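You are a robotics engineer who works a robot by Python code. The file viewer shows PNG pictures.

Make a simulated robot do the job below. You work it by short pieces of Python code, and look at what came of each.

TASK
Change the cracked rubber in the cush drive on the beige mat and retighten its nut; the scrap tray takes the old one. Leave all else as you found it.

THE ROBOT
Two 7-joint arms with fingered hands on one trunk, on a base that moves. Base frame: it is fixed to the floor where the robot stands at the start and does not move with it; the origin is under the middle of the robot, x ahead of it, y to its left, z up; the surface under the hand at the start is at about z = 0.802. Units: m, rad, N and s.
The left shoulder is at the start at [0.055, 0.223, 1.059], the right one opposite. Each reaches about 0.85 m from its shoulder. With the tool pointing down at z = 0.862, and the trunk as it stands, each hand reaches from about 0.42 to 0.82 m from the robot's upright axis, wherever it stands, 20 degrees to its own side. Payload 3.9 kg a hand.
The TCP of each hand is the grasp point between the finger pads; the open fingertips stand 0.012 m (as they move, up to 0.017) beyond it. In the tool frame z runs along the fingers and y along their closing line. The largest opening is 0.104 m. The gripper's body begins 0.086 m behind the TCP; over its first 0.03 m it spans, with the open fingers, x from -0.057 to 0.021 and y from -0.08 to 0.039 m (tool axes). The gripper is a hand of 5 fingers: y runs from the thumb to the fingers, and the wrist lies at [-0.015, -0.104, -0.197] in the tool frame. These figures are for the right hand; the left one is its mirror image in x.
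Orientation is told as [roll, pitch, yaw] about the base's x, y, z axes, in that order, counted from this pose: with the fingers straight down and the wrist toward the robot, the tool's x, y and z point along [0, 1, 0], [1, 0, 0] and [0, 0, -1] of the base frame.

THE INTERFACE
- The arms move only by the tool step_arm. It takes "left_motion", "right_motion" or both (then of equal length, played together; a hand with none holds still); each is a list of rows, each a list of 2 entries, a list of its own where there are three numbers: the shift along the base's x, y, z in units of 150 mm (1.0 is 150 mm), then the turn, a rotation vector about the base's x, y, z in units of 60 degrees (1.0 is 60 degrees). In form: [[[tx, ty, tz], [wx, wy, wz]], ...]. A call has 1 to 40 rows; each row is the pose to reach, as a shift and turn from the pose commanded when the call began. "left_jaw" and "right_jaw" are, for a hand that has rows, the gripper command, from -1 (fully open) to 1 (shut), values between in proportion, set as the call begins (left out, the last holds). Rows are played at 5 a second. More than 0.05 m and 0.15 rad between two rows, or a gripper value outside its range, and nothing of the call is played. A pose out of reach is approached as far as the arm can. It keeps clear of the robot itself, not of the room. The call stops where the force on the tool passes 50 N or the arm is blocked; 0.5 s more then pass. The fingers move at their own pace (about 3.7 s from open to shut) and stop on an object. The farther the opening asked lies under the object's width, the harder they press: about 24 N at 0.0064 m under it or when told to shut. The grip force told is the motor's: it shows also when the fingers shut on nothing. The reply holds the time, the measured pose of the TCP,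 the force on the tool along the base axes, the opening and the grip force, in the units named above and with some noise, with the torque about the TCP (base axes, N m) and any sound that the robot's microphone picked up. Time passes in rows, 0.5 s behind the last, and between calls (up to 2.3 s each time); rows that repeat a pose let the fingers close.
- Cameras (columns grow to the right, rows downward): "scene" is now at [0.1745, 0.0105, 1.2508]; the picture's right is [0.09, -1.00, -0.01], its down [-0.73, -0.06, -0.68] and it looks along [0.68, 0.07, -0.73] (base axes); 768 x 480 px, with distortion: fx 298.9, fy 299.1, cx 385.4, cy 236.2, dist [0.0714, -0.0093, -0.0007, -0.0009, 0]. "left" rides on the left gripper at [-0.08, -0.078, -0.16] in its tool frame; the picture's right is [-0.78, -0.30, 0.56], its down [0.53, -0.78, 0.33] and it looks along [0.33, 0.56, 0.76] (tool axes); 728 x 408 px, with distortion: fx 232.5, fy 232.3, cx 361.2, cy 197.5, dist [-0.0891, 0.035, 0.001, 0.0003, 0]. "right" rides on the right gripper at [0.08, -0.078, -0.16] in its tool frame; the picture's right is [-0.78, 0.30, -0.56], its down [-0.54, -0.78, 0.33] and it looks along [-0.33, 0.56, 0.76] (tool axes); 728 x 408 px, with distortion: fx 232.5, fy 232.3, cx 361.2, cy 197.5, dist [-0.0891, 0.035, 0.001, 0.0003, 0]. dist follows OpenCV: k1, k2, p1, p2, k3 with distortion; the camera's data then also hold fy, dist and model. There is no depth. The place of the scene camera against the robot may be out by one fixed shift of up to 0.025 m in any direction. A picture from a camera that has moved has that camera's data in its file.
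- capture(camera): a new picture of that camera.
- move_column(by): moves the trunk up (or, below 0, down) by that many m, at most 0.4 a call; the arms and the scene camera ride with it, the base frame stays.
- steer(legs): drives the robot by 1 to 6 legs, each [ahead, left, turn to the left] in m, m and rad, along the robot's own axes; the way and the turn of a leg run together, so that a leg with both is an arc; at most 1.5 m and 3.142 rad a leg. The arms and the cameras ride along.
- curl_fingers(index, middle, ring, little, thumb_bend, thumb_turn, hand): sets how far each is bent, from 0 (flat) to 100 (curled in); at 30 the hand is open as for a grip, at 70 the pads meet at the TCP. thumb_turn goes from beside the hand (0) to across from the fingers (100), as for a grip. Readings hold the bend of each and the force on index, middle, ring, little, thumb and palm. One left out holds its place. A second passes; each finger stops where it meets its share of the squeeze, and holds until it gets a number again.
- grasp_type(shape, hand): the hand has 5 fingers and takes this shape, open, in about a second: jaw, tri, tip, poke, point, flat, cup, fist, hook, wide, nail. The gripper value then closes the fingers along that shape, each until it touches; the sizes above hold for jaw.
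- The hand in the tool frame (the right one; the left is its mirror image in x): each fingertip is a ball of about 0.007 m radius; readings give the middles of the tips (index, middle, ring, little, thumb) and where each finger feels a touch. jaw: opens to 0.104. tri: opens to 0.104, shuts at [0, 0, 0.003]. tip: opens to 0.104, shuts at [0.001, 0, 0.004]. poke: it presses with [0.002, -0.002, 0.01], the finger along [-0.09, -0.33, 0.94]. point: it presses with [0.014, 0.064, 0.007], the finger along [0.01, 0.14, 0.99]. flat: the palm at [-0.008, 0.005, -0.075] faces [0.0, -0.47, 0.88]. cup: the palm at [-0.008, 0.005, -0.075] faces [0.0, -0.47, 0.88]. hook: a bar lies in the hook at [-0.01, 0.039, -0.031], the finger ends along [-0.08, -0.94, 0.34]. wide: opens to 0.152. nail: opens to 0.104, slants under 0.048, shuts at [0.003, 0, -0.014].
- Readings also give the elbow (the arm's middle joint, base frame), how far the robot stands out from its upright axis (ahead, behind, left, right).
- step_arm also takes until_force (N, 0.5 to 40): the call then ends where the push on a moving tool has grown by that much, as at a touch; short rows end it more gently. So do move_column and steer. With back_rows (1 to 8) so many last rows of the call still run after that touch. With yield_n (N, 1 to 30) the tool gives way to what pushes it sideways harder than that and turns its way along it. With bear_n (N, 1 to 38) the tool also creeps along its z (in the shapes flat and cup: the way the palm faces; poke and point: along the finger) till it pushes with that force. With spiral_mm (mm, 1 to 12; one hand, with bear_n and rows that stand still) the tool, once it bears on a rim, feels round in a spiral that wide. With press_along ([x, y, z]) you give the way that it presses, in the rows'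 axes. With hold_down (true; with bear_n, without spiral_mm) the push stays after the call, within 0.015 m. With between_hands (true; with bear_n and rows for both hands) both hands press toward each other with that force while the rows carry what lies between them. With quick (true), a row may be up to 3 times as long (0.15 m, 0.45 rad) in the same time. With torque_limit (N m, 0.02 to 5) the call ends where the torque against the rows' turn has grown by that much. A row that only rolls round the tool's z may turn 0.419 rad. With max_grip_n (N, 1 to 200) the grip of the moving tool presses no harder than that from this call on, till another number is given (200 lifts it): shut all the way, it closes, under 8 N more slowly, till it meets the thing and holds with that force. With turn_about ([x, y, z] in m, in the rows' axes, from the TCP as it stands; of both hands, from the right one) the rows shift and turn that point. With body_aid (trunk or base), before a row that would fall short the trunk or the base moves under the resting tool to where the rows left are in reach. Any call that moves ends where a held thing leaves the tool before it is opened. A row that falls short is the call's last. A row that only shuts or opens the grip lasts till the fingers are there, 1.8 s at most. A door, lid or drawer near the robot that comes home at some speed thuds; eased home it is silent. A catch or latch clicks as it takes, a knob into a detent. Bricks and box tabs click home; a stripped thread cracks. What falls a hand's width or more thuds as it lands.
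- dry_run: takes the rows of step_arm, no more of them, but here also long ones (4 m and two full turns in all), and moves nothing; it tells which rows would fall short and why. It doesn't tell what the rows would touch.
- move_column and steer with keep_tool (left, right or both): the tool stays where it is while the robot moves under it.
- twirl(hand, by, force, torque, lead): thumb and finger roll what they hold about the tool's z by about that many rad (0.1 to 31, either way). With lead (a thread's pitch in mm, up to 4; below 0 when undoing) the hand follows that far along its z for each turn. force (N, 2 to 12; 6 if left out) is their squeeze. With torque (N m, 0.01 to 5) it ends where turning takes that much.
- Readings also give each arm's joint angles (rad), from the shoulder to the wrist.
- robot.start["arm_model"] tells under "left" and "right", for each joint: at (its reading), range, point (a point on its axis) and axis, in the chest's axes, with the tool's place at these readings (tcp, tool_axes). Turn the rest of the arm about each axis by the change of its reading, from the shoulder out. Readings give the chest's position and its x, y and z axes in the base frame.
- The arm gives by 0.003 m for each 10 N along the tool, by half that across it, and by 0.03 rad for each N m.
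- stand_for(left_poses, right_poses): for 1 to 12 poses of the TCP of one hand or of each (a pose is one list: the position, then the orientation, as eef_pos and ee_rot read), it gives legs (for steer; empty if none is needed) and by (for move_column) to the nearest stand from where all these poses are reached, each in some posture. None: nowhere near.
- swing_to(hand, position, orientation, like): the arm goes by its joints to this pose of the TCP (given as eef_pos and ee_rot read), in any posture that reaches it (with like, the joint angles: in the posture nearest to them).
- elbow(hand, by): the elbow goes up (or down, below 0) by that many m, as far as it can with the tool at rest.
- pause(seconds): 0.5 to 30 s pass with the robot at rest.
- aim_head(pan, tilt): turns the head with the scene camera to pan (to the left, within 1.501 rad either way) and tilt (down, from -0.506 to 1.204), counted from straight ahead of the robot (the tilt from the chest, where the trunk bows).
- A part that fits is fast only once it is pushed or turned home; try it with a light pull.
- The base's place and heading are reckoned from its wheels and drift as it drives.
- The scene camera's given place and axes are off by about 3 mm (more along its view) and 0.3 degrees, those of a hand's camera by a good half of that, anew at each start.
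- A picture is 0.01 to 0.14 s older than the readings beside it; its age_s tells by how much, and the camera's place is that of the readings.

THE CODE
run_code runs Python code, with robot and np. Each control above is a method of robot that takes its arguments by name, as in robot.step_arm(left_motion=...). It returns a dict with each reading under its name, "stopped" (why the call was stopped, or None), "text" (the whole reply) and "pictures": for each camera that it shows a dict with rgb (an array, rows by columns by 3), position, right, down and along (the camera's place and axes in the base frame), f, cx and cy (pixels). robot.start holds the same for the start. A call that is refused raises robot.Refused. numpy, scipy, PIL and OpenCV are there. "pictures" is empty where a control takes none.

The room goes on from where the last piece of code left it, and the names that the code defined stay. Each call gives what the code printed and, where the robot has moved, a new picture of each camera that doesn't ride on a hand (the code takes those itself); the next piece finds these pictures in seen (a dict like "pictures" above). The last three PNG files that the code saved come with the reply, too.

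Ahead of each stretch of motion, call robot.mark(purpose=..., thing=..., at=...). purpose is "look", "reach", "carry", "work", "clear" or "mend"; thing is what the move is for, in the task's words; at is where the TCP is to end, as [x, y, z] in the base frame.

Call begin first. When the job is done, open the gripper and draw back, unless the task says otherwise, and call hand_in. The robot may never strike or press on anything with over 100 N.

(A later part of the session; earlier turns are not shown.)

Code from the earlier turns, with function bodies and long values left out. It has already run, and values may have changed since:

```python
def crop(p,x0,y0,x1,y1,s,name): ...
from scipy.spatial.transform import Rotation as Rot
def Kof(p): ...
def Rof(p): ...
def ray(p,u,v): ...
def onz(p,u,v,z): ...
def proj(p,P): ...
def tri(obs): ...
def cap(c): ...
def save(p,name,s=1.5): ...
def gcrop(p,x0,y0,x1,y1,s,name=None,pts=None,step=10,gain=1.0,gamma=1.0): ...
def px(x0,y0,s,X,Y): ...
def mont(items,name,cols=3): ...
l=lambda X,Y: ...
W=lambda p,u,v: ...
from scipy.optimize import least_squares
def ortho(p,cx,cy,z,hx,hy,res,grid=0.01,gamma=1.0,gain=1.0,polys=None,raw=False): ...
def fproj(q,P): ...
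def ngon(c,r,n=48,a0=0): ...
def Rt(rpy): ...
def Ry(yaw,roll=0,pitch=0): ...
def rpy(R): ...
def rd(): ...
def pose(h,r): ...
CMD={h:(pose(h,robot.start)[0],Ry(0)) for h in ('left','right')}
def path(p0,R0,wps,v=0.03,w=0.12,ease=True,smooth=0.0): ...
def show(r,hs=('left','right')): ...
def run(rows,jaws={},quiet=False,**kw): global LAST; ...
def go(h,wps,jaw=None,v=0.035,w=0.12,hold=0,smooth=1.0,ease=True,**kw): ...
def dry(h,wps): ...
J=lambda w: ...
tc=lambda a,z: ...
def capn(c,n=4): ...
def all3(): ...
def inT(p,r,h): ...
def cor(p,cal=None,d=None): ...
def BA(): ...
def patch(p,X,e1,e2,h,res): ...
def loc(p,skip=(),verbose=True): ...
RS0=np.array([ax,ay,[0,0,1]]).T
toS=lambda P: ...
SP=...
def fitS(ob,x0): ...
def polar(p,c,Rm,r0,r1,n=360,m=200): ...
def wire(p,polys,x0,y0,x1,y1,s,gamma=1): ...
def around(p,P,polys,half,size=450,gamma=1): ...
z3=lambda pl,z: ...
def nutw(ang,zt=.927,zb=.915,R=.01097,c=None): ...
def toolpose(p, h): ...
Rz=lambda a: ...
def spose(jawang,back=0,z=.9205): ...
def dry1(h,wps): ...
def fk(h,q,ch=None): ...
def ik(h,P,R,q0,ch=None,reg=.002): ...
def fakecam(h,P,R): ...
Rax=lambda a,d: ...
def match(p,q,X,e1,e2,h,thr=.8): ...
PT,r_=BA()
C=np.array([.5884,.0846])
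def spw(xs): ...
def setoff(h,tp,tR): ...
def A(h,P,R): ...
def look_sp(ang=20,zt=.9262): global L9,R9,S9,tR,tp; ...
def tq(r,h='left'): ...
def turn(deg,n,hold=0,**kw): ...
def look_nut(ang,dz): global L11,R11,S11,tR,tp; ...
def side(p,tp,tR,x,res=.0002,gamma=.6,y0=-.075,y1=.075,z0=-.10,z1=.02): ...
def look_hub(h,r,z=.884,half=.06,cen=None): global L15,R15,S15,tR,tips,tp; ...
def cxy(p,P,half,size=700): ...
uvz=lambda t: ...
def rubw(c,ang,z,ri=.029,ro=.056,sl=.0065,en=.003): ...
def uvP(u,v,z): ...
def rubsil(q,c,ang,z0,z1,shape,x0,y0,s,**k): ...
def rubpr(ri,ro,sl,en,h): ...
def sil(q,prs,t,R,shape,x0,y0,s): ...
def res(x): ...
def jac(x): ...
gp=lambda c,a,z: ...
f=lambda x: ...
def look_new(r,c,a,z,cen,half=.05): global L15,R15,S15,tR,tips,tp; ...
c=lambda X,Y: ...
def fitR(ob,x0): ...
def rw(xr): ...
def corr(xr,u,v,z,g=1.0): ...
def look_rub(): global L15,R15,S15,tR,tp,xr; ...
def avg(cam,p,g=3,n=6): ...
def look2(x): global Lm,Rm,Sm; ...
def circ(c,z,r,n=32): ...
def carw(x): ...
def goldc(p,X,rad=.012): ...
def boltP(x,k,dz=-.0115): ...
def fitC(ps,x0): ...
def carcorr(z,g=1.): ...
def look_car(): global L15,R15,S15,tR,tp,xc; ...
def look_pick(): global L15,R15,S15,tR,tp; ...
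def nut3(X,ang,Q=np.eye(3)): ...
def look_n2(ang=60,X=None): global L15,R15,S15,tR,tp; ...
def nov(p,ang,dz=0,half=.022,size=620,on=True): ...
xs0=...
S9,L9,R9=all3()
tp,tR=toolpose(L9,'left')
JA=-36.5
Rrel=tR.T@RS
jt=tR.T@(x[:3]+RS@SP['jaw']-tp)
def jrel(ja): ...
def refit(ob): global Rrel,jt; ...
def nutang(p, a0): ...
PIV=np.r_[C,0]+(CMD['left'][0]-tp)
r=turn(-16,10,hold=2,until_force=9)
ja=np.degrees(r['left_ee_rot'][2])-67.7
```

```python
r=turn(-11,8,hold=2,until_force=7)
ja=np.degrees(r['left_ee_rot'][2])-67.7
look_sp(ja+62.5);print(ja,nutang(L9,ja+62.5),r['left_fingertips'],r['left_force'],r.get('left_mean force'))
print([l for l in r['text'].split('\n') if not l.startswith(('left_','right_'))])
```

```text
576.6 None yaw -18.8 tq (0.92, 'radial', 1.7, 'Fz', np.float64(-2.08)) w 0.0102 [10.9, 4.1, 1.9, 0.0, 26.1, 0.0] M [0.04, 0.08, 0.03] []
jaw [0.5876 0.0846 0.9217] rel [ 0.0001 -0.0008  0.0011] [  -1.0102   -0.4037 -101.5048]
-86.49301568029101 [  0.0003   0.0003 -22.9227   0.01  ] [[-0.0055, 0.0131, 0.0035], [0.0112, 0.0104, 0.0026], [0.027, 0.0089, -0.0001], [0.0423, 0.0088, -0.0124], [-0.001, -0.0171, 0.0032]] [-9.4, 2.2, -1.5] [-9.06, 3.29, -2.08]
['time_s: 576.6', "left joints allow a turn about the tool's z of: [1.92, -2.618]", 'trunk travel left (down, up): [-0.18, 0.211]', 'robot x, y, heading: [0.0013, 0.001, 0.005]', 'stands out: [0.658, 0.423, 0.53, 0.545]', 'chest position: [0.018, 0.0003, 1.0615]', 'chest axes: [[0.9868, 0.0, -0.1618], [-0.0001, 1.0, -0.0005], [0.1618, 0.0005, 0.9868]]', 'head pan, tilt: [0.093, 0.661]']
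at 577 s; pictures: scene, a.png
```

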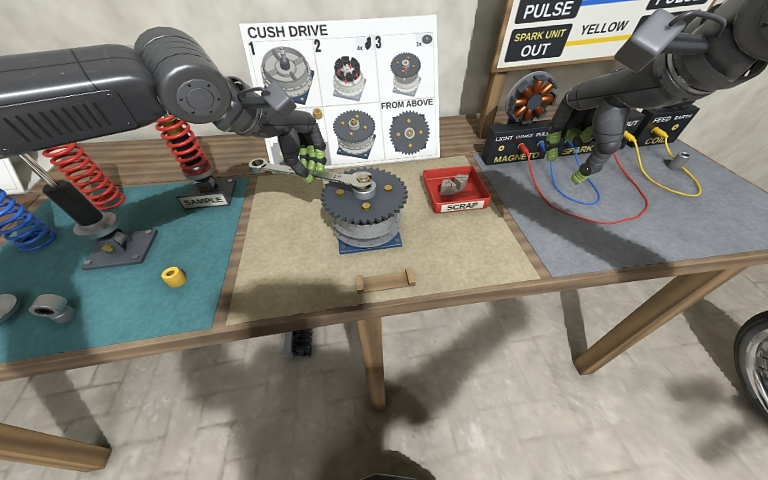

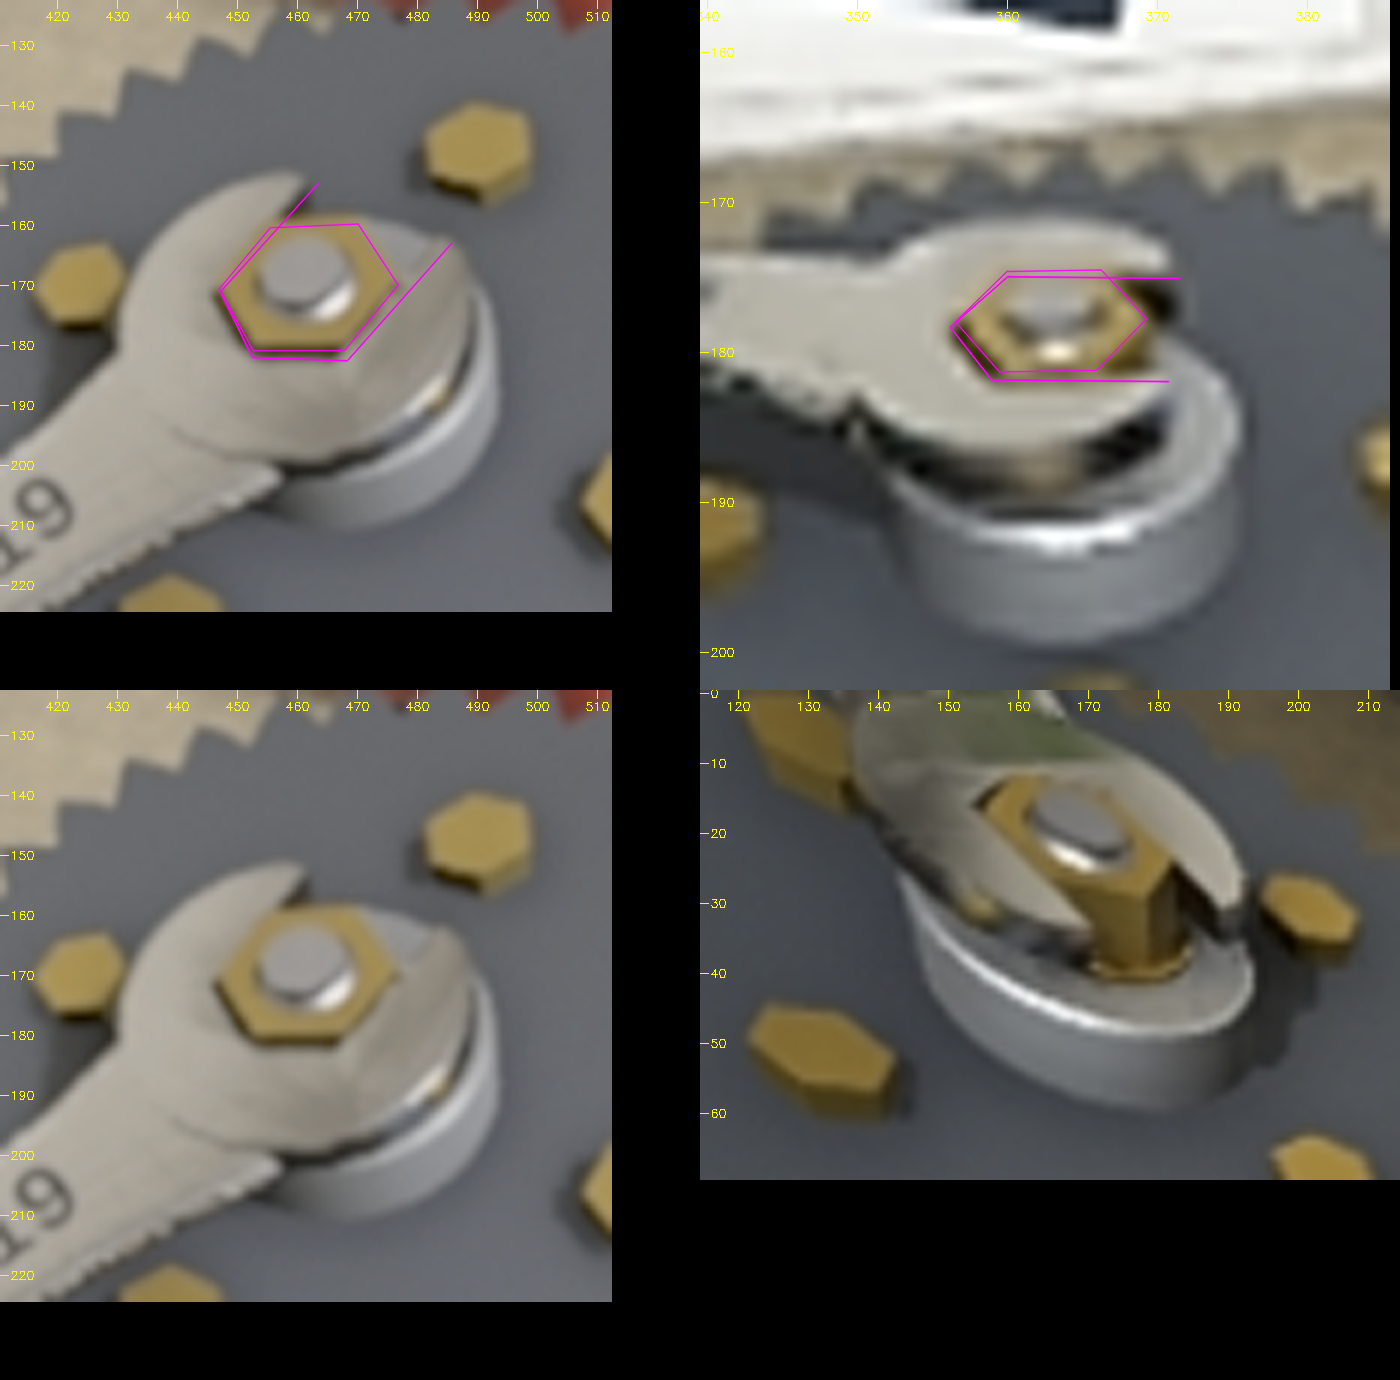

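```python
P0,R0=CMD['left'];piv=np.r_[PIV[:2],P0[2]]
print(dry1('left',[(piv+Rz(-a)@(P0-piv),Rz(-a)@R0) for a in (5,10,15,20,25,30,35,40)]))
print(r['left_joint angles'],r['left_elbow'],[j['range'] for j in robot.start['arm_model']['left']['joints']] if 'joints' in robot.start['arm_model']['left'] else robot.start['arm_model']['left'])
# any kept replies from the loosening?
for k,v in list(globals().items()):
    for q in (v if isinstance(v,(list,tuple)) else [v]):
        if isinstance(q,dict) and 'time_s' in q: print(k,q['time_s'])
```

```text
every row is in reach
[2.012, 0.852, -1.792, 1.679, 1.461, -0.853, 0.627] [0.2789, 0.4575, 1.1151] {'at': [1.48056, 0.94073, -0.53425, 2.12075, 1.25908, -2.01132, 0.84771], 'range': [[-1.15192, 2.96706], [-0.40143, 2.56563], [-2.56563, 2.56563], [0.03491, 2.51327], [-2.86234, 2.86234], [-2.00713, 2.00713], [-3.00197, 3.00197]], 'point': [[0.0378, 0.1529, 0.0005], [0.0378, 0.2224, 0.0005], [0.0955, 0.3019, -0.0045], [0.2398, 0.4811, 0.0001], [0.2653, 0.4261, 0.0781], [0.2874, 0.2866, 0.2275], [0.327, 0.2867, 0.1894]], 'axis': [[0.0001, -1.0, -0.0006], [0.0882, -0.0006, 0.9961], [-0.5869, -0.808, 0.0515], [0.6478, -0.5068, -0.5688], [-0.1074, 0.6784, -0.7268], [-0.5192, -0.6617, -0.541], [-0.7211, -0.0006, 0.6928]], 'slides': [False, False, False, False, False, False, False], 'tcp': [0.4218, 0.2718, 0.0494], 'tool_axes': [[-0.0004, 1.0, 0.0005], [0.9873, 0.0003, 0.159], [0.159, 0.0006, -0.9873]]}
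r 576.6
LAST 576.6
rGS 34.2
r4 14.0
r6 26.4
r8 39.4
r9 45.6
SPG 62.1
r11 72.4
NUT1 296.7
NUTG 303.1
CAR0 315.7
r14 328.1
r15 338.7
at 577 s; pictures: scene
```

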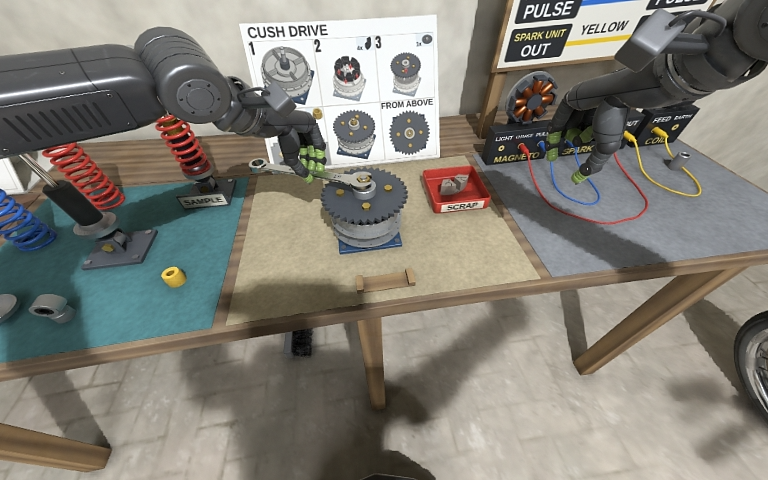

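```python
robot.mark(purpose='work',thing='nut',at=list(map(float,piv+Rz(-18)@(P0-piv))))
r=turn(-18,13,hold=2,until_force=10)
ja=np.degrees(r['left_ee_rot'][2])-67.7
look_sp(ja+64.5);print(ja,nutang(L9,ja+64.5),r['left_fingertips'],r['left_force'],r.get('left_mean force'))
print([l for l in r['text'].split('\n') if not l.startswith(('left_','right_'))])
```

```text
579.9 None yaw -36.8 tq (1.34, 'radial', 0.8, 'Fz', np.float64(-1.06)) w 0.0095 [10.5, 2.7, 0.7, 0.0, 27.0, 0.1] M [0.04, 0.11, 0.13] []
jaw [0.5863 0.0858 0.921 ] rel [ 0.     -0.0025  0.0004] [  -0.5431   -0.6566 -119.5452]
-104.48389044739886 [  0.0002   0.0008 -40.1253   0.0101] [[-0.0057, 0.0124, 0.004], [0.0115, 0.0099, 0.0031], [0.0269, 0.0092, -0.0003], [0.0423, 0.0088, -0.0124], [-0.0015, -0.0179, 0.0031]] [-11.7, 7.0, -0.9] [-11.2, 6.54, -1.06]
['time_s: 579.9', "left joints allow a turn about the tool's z of: [1.222, -2.618]", 'trunk travel left (down, up): [-0.18, 0.211]', 'robot x, y, heading: [0.0013, 0.001, 0.005]', 'stands out: [0.689, 0.423, 0.506, 0.544]', 'chest position: [0.0172, 0.001, 1.0616]', 'chest axes: [[0.9871, 0.0, -0.1602], [-0.0002, 1.0, -0.0012], [0.1602, 0.0012, 0.9871]]', 'head pan, tilt: [0.093, 0.661]']
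at 580 s; pictures: scene, a.png
```

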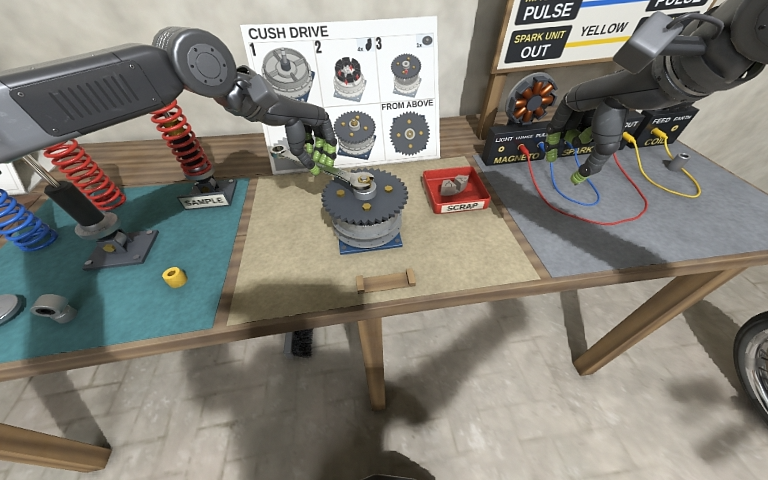

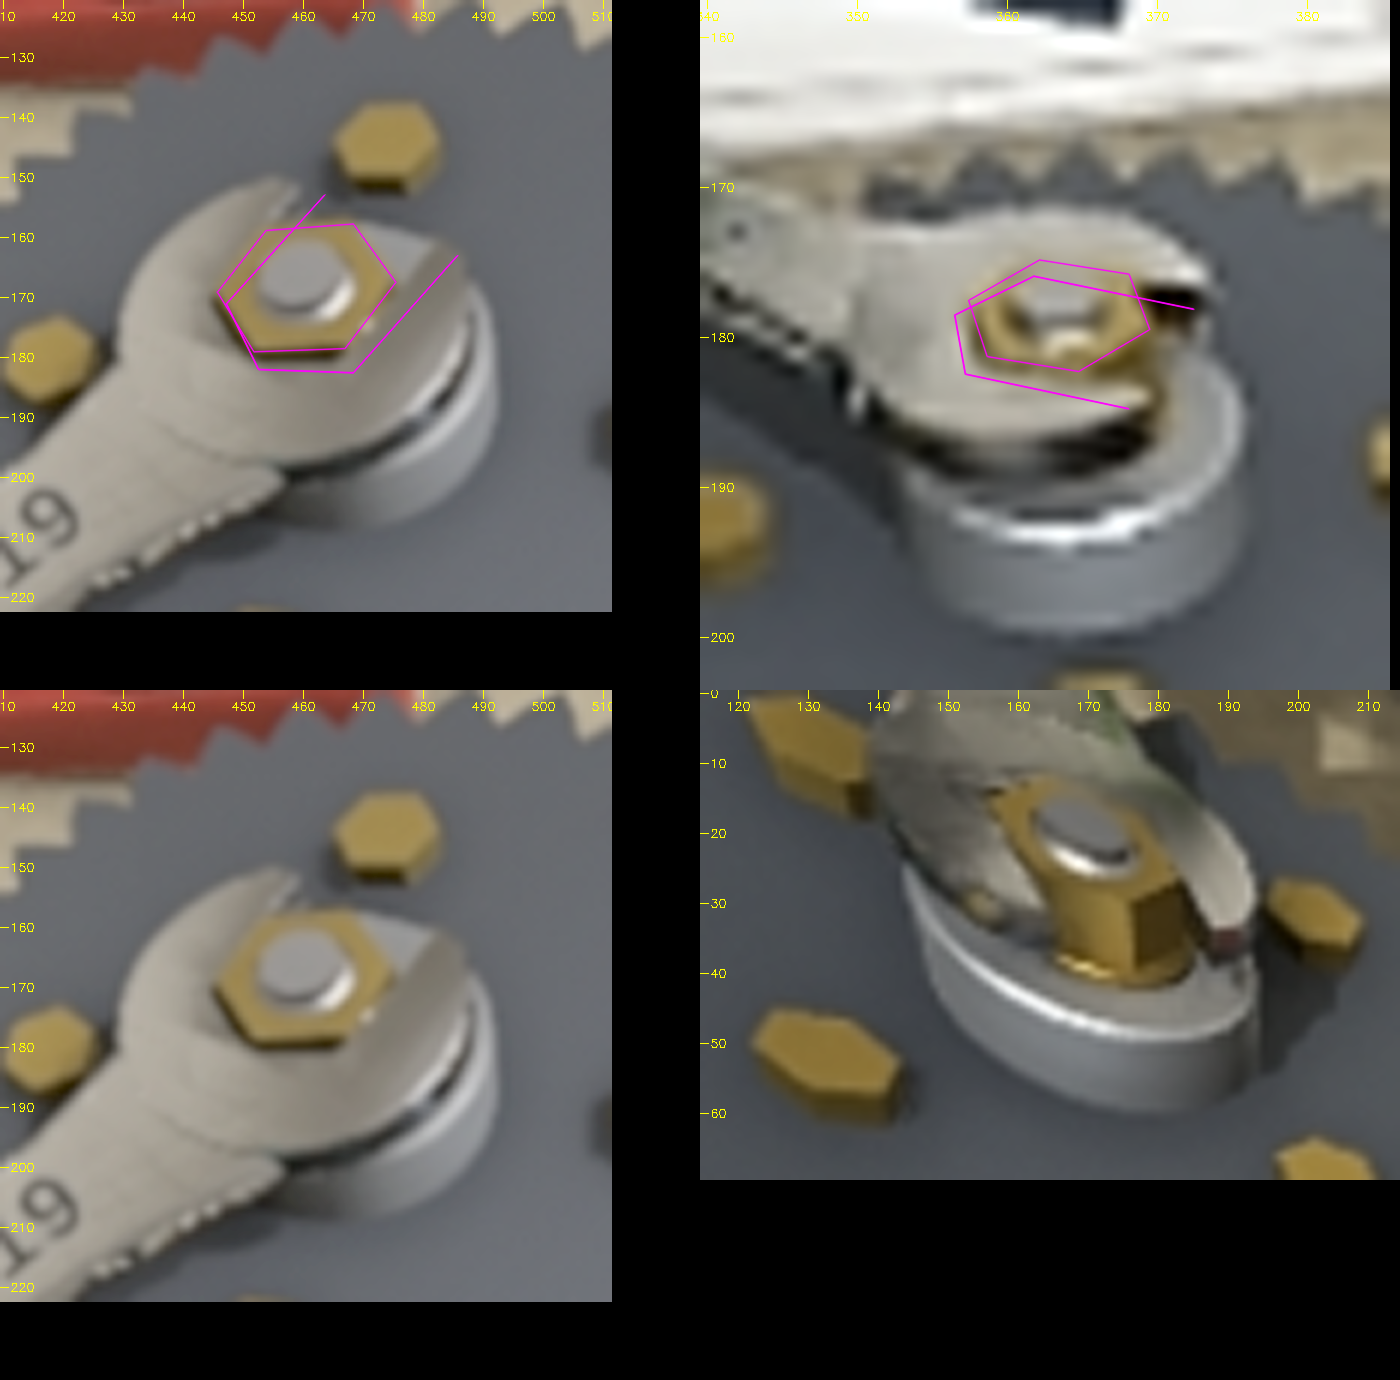

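```python
P0,R0=CMD['left']
robot.mark(purpose='work',thing='nut',at=list(map(float,piv+Rz(-13)@(P0-piv))))
r=turn(-13,10,hold=2,until_force=8)
ja=np.degrees(r['left_ee_rot'][2])-67.7
look_sp(ja+65.5);print(ja,nutang(L9,ja+65.5),r['left_fingertips'],r['left_force'],r.get('left_mean force'))
print([l for l in r['text'].split('\n') if not l.startswith(('left_','right_'))])
```

```text
582.5 None yaw -49.5 tq (1.65, 'radial', -1.5, 'Fz', np.float64(-0.7)) w 0.0096 [9.3, 1.6, 1.0, 0.0, 28.5, 0.0] M [0.09, 0.14, 0.14] []
jaw [0.5852 0.0876 0.9217] rel [-0.     -0.0044  0.0011] [  -0.892    -0.7812 -132.1978]
-117.20355349930313 [ -0.0005   0.0007 -51.4675   0.0101] [[-0.0066, 0.0114, 0.0042], [0.0115, 0.0086, 0.0026], [0.0282, 0.0053, -0.0012], [0.0423, 0.0088, -0.0124], [-0.0013, -0.0189, 0.0034]] [-12.7, 9.4, -1.1] [-13.25, 8.78, -0.7]
['time_s: 582.5', "left joints allow a turn about the tool's z of: [0.698, -2.618]", 'trunk travel left (down, up): [-0.18, 0.211]', 'robot x, y, heading: [0.0013, 0.001, 0.005]', 'stands out: [0.714, 0.423, 0.471, 0.544]', 'chest position: [0.0169, 0.0012, 1.0616]', 'chest axes: [[0.9871, 0.0, -0.1599], [-0.0002, 1.0, -0.0014], [0.1599, 0.0015, 0.9871]]', 'head pan, tilt: [0.093, 0.661]']
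at 583 s; pictures: scene, a.png
```

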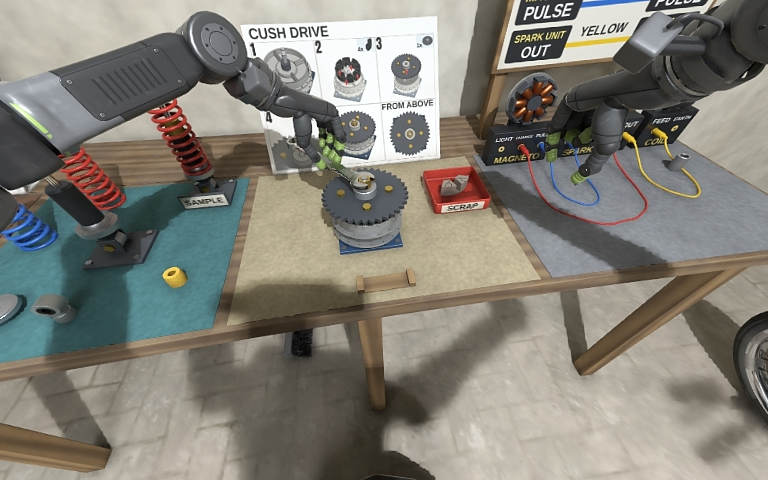

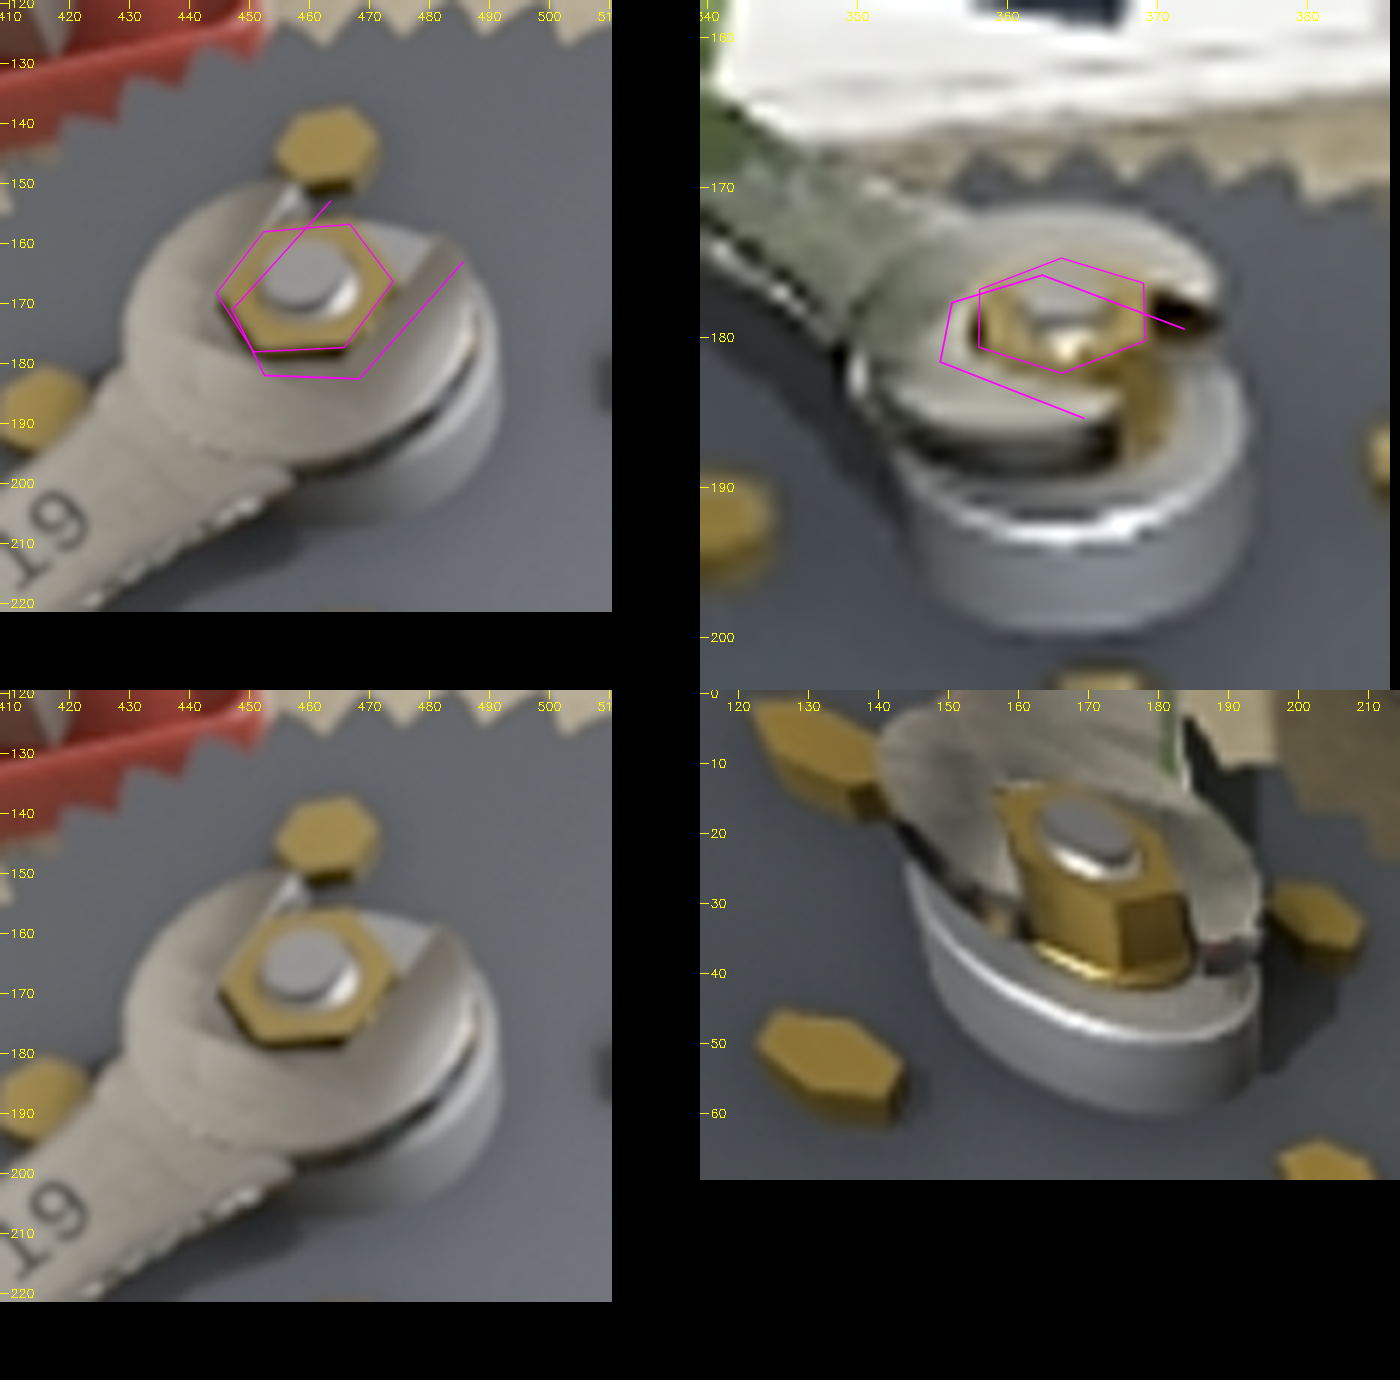

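```python
P0,R0=CMD['left']
robot.mark(purpose='clear',thing='nut',at=list(map(float,piv+Rz(4)@(P0-piv)-.035*Rz(-111.5)[:,0])))
r=turn(4,4,hold=1)
ja=np.degrees(r['left_ee_rot'][2])-67.7
look_sp(-51.5);print(ja,nutang(L9,-51.5),r['left_fingertips'],r['left_force'],r.get('left_mean force'),jrel(-111.5))
```

```text
583.8 None yaw -46.0 tq (0.81, 'radial', 0.0, 'Fz', np.float64(-2.2)) w 0.01 [10.0, 3.1, 3.4, 0.0, 25.4, 0.0] M [0.09, 0.03, 0.03] []
jaw [0.5879 0.0847 0.9227] rel [ 0.0003 -0.0004  0.0022] [  -0.627    -0.7048 -128.7384]
-113.7085109490051 [ -0.0002   0.0002 -50.3838   0.0102] [[-0.0076, 0.0121, 0.004], [0.0114, 0.0097, 0.0042], [0.028, 0.0069, -0.001], [0.0423, 0.0088, -0.0124], [0.0007, -0.0174, 0.004]] [-6.5, 5.1, -2.2] None (array([ 0.0001, -0.0005,  0.9227]), np.float64(-113.7))
at 584 s; pictures: scene, a.png
```

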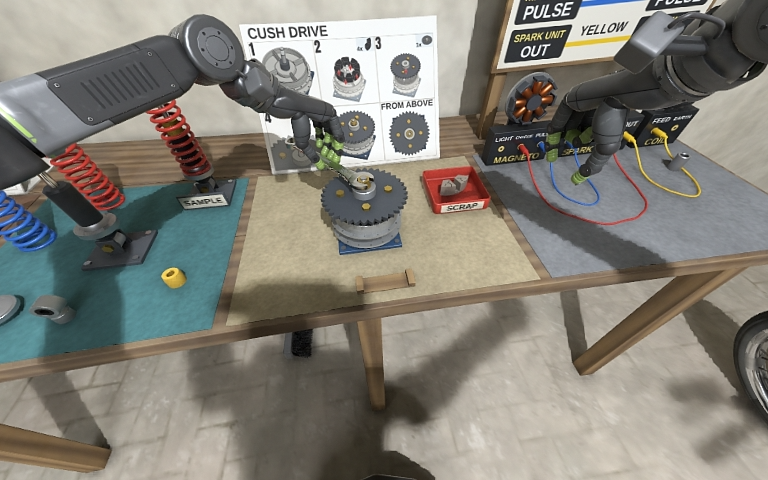

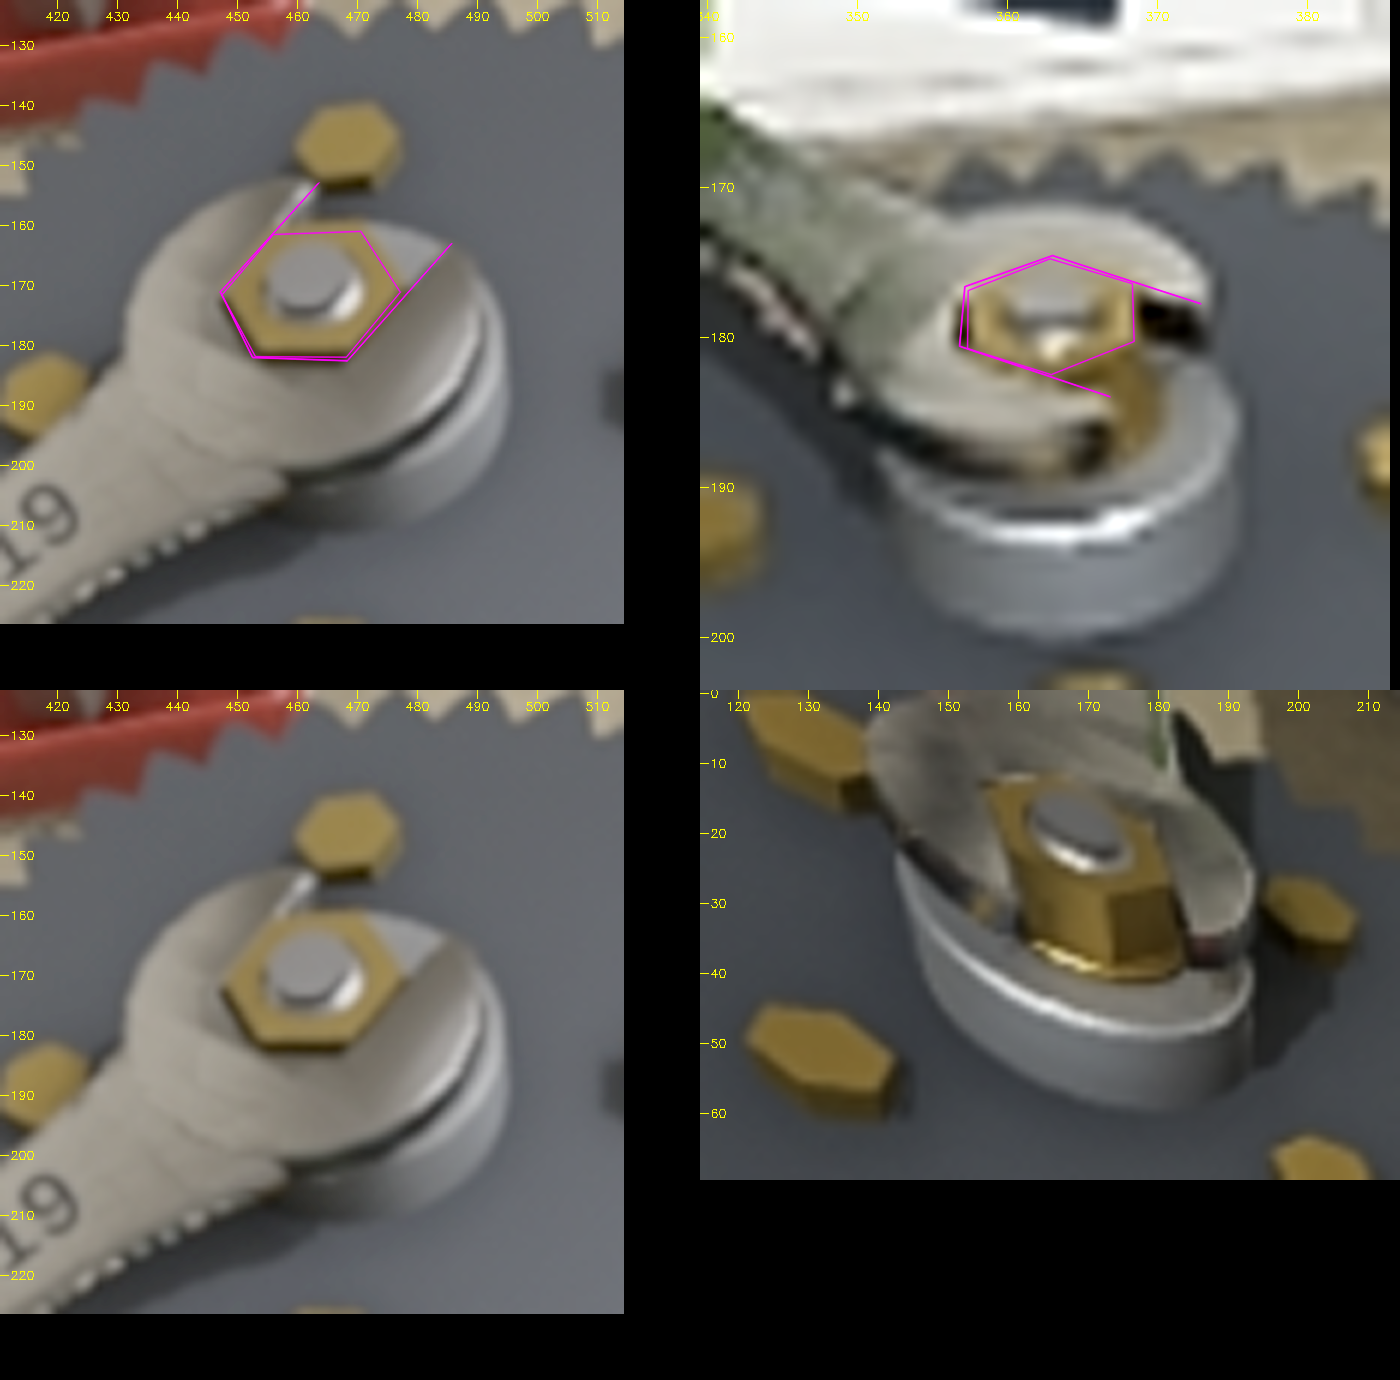

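```python
r=turn(3,3,hold=0)
t_=tq(r)[0]
if abs(t_)<.35:
    P0,R0=CMD['left']
    r=go('left',[(P0-.030*Rz(-110.7)[:,0],R0)],v=.003,until_force=7)
look_sp(-50.5);print(nutang(L9,-50.5),r['left_fingertips'],jrel(-110.5))
```

```text
584.9 None yaw -42.9 tq (0.08, 'radial', 2.8, 'Fz', np.float64(-1.2)) w 0.0097 [11.0, 4.5, 6.1, 0.0, 23.2, 0.0] M [0.03, -0.02, 0.02] []
t 588.6 stopped: None
left joints allow a turn about the tool's z of: [0.873, -2.618]
left pos [0.6539, 0.1855, 0.9237] rot [ -7.4  -5.4 -42.9] F [-0.4, -0.3, -1.1] M [0.01, -0.03, 0.03] w 0.0096 gf 23.6 ff [13.9, 5.6, 4.7, 0.0, 24.5, 0.0]
   left_touch [[-0.0079, 0.0101, 0.0035], [0.0106, 0.0067, 0.0038], [0.0273, 0.0043, 0.0011], None, [-0.0001, -0.0125, 0.0032]]
   left joints allow a turn about the tool's z of [0.873, -2.618]
jaw [0.6008 0.1091 0.9206] rel [-0.0271 -0.0043  0.0004] [  -0.2139   -0.5614 -125.7274]
[ -0.0002   0.0022 -49.4654   0.0106] [[-0.007, 0.0142, 0.0041], [0.0111, 0.012, 0.0037], [0.0285, 0.0092, -0.0006], [0.0423, 0.0088, -0.0124], [-0.0008, -0.016, 0.0023]] (array([-0.0273,  0.003 ,  0.9206]), np.float64(-110.7))
at 589 s; pictures: scene, a.png
```

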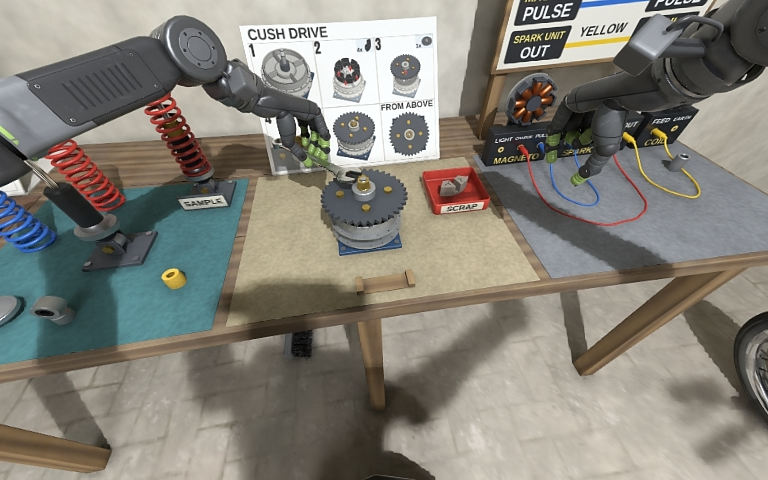

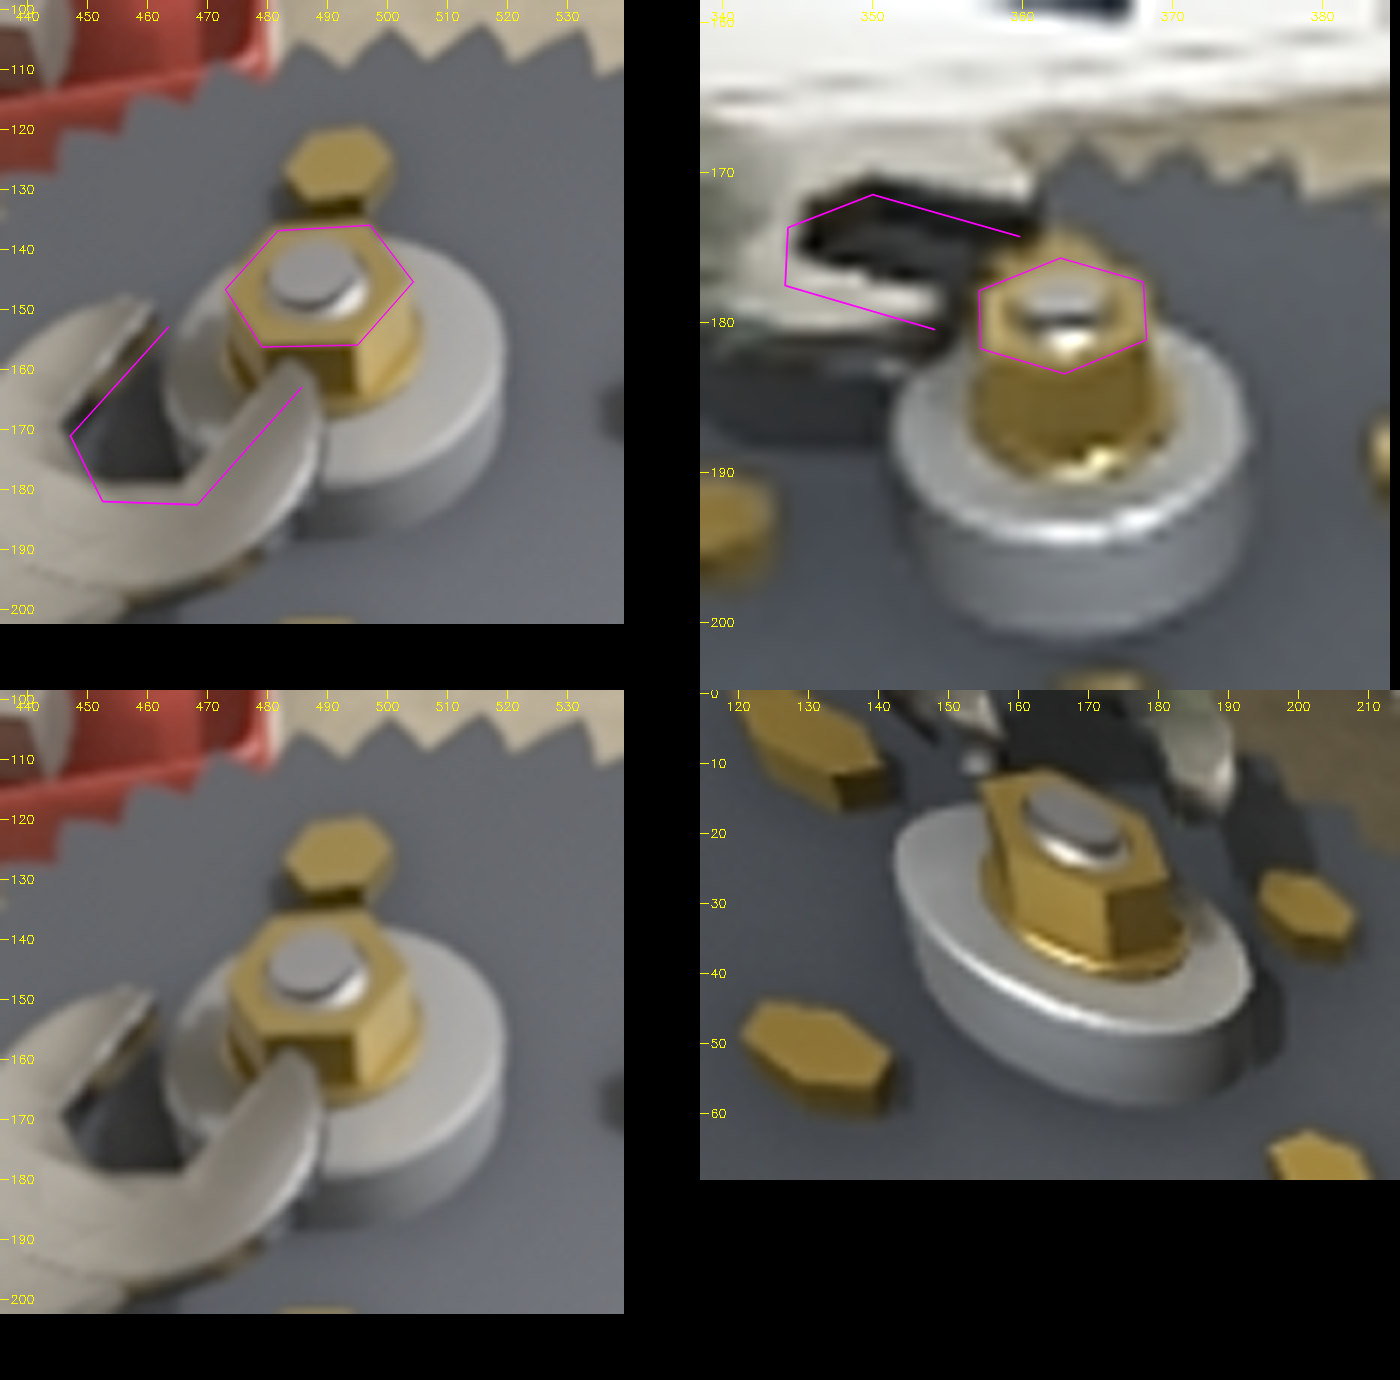

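```python
refit([('tipF',L9,(461.5,149)),('tipN',L9,(483,158.5)),('inF',L9,(445.5,169)),('inN',L9,(466.3,179.2)),('tipF',S9,(361,171.8)),('inF',S9,(350,169.7)),('tipN',S9,(355,178.5))])
Rb=RS0@Rrel.T;Pb=PT['ring']+RS0@SP['jaw']-Rb@jt;print(Pb,np.degrees(rpy(Rb)))
P0,R0=CMD['left']
wps=[(P0+[0,.002,.035],R0),(np.array([.55,.14,.97]),Rz(-18)@Rb),(Pb+[-.002,.02,.125],Rb),(Pb+[-.011,-.003,.065],Rb),(Pb+[-.008,-.002,.032],Rb),(Pb+[0,0,.014],Rb)]
t=dry1('left',wps);print(t)
if t.startswith('every'):
    robot.mark(purpose='carry',thing='spanner back to its rest',at=list(map(float,Pb)))
    r=go('left',wps,v=[.012,.028,.028,.018,.012,.006])
    S9,L9,R9=all3()
    for p in (S9,L9,R9): loc(p,verbose=False)
    tp,tR=toolpose(L9,'left');RS=tR@Rrel;j=tp+tR@jt;x=np.r_[j-RS@SP['jaw'],Rot.from_matrix(RS).as_euler('xyz')]
    print(x[:3]-PT['ring'],j-PT['ring']-RS0@SP['jaw'],np.degrees(x[3:]))
    mont([around(p,PT['ring']+RS0@SP['jaw']*.62,spw(x),.1,900,.8) for p in (L9,R9)],'b.png',2)
```

```text
[-0.5  0.4  0.5  0.2 -0.4 -0.7  0.3 -0.1 -0.7  0.4  0.4  0.1 -0.1 -0.2 -0.1 -0.1 -0.2 -0. ]
[-0.0916  0.0156  0.0127] [  -0.3189   -2.4973 -124.5676]
[0.4631 0.0312 0.8207] [-4.7805 -5.318   4.9019]
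every row is in reach
t 594.9 stopped: None
left joints allow a turn about the tool's z of: [1.222, -1.396]
left pos [0.4629, 0.0312, 0.8359] rot [-4.8 -5.4  5. ] F [-0.4, 0.2, -1.5] M [-0.02, 0.0, 0.0] w 0.0107 gf 24.5 ff [12.2, 6.7, 4.6, 0.0, 23.4, 0.1]
   left_touch [[-0.0062, 0.0104, 0.0043], [0.0101, 0.0082, 0.0034], [0.0262, 0.0048, 0.0013], None, [0.0013, -0.0111, 0.003]]
   left joints allow a turn about the tool's z of [1.222, -1.396]
[-0.0013 -0.      0.0156] [-0.0007  0.0001  0.0159] [  0.0542  -0.092  -76.4237]
at 595 s; pictures: scene, b.png
```

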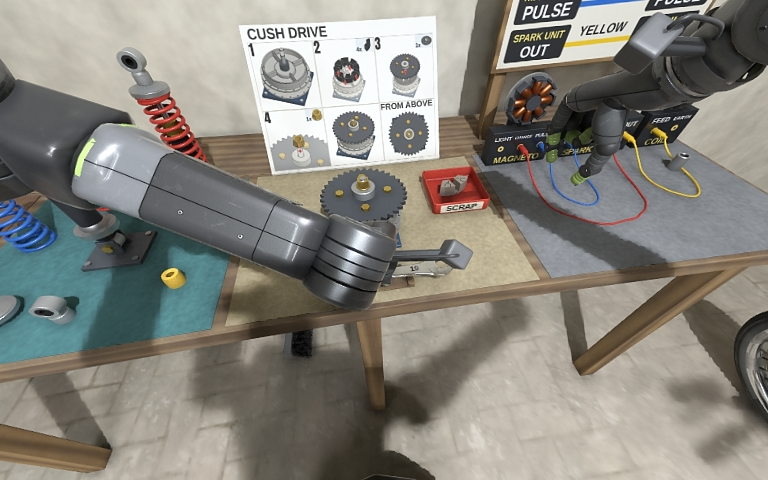

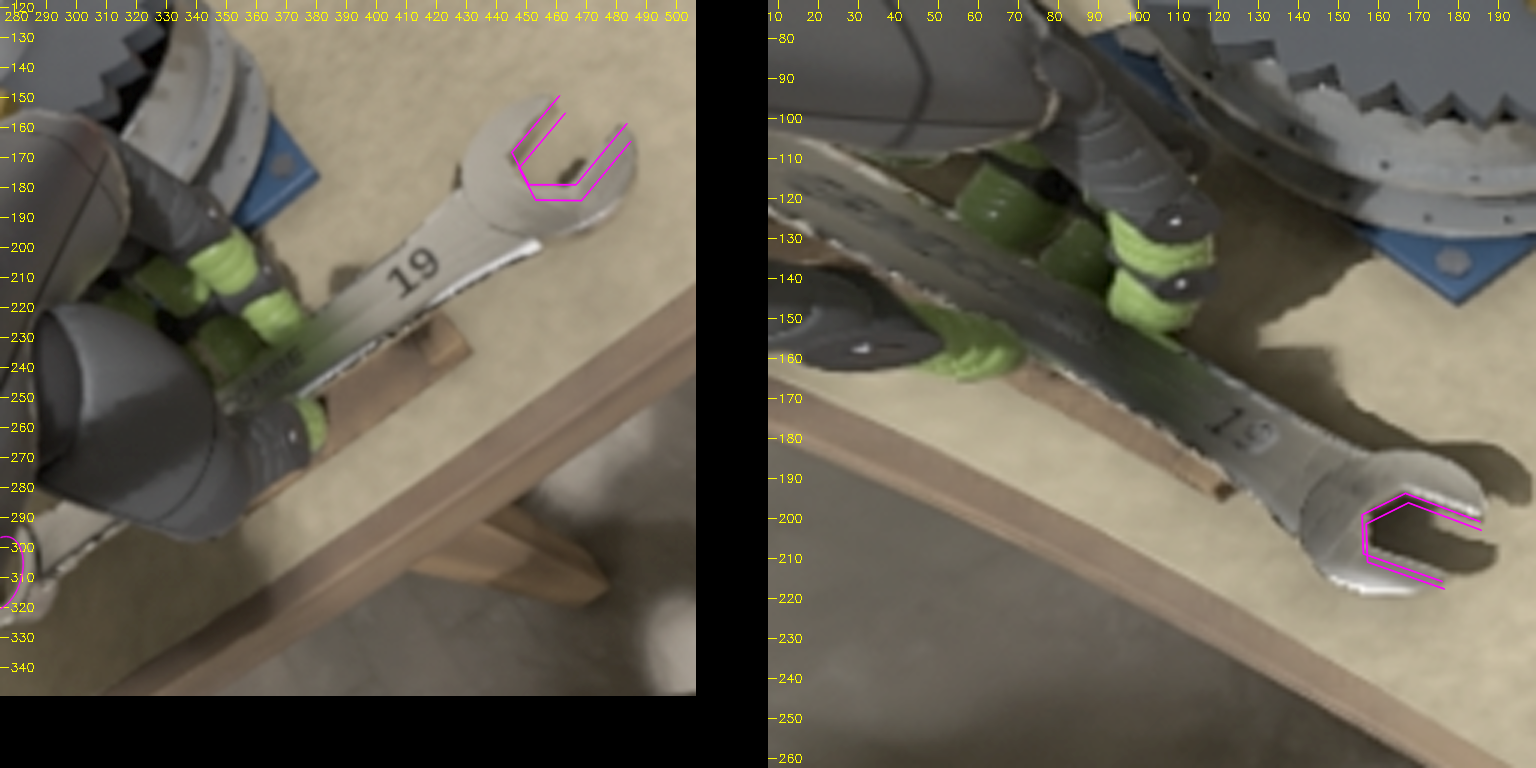

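```python
P0,R0=CMD['left']
r=go('left',[(P0+[.001,0,-.0175],R0)],v=.002,ease=False,until_force=2.5)
S9,L9,R9=all3()
for p in (S9,L9,R9): loc(p,verbose=False)
tp,tR=toolpose(L9,'left');RS=tR@Rrel;j=tp+tR@jt;x=np.r_[j-RS@SP['jaw'],Rot.from_matrix(RS).as_euler('xyz')]
print(x[:3]-PT['ring'],j-PT['ring']-RS0@SP['jaw'],np.degrees(x[3:]))
mont([around(p,PT['ring']+RS0@SP['jaw']*.62,spw(xs0),.1,900,.8) for p in (L9,R9)],'b.png',2)
```

```text
t 597.5 stopped: stopped in row 9 (left hand): the force on the tool changed by as much as was asked; the commanded pose now lies on the row's line, as far along as the tool got
left joints allow a turn about the tool's z of: [1.222, -1.396] | stopped in row 9 (left hand): the force on the tool changed by as much as was asked; the commanded pose now lies on the row's line, as far along as the tool got
left pos [0.4621, 0.0309, 0.8206] rot [-4.8 -5.4  5. ] F [0.4, 0.2, -1.3] M [-0.04, -0.01, 0.01] w 0.0107 gf 23.9 ff [12.5, 7.2, 3.1, 0.0, 22.7, 0.1]
   left_touch [[-0.0067, 0.011, 0.0037], [0.0103, 0.0067, 0.0044], [0.0259, 0.0055, 0.0012], None, [0.0005, -0.0106, 0.0035]]
   left joints allow a turn about the tool's z of [1.222, -1.396]
[-0.0005  0.0006  0.0011] [-0.      0.0007  0.0014] [  0.0416  -0.0713 -76.453 ]
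at 597 s; pictures: scene, b.png
```

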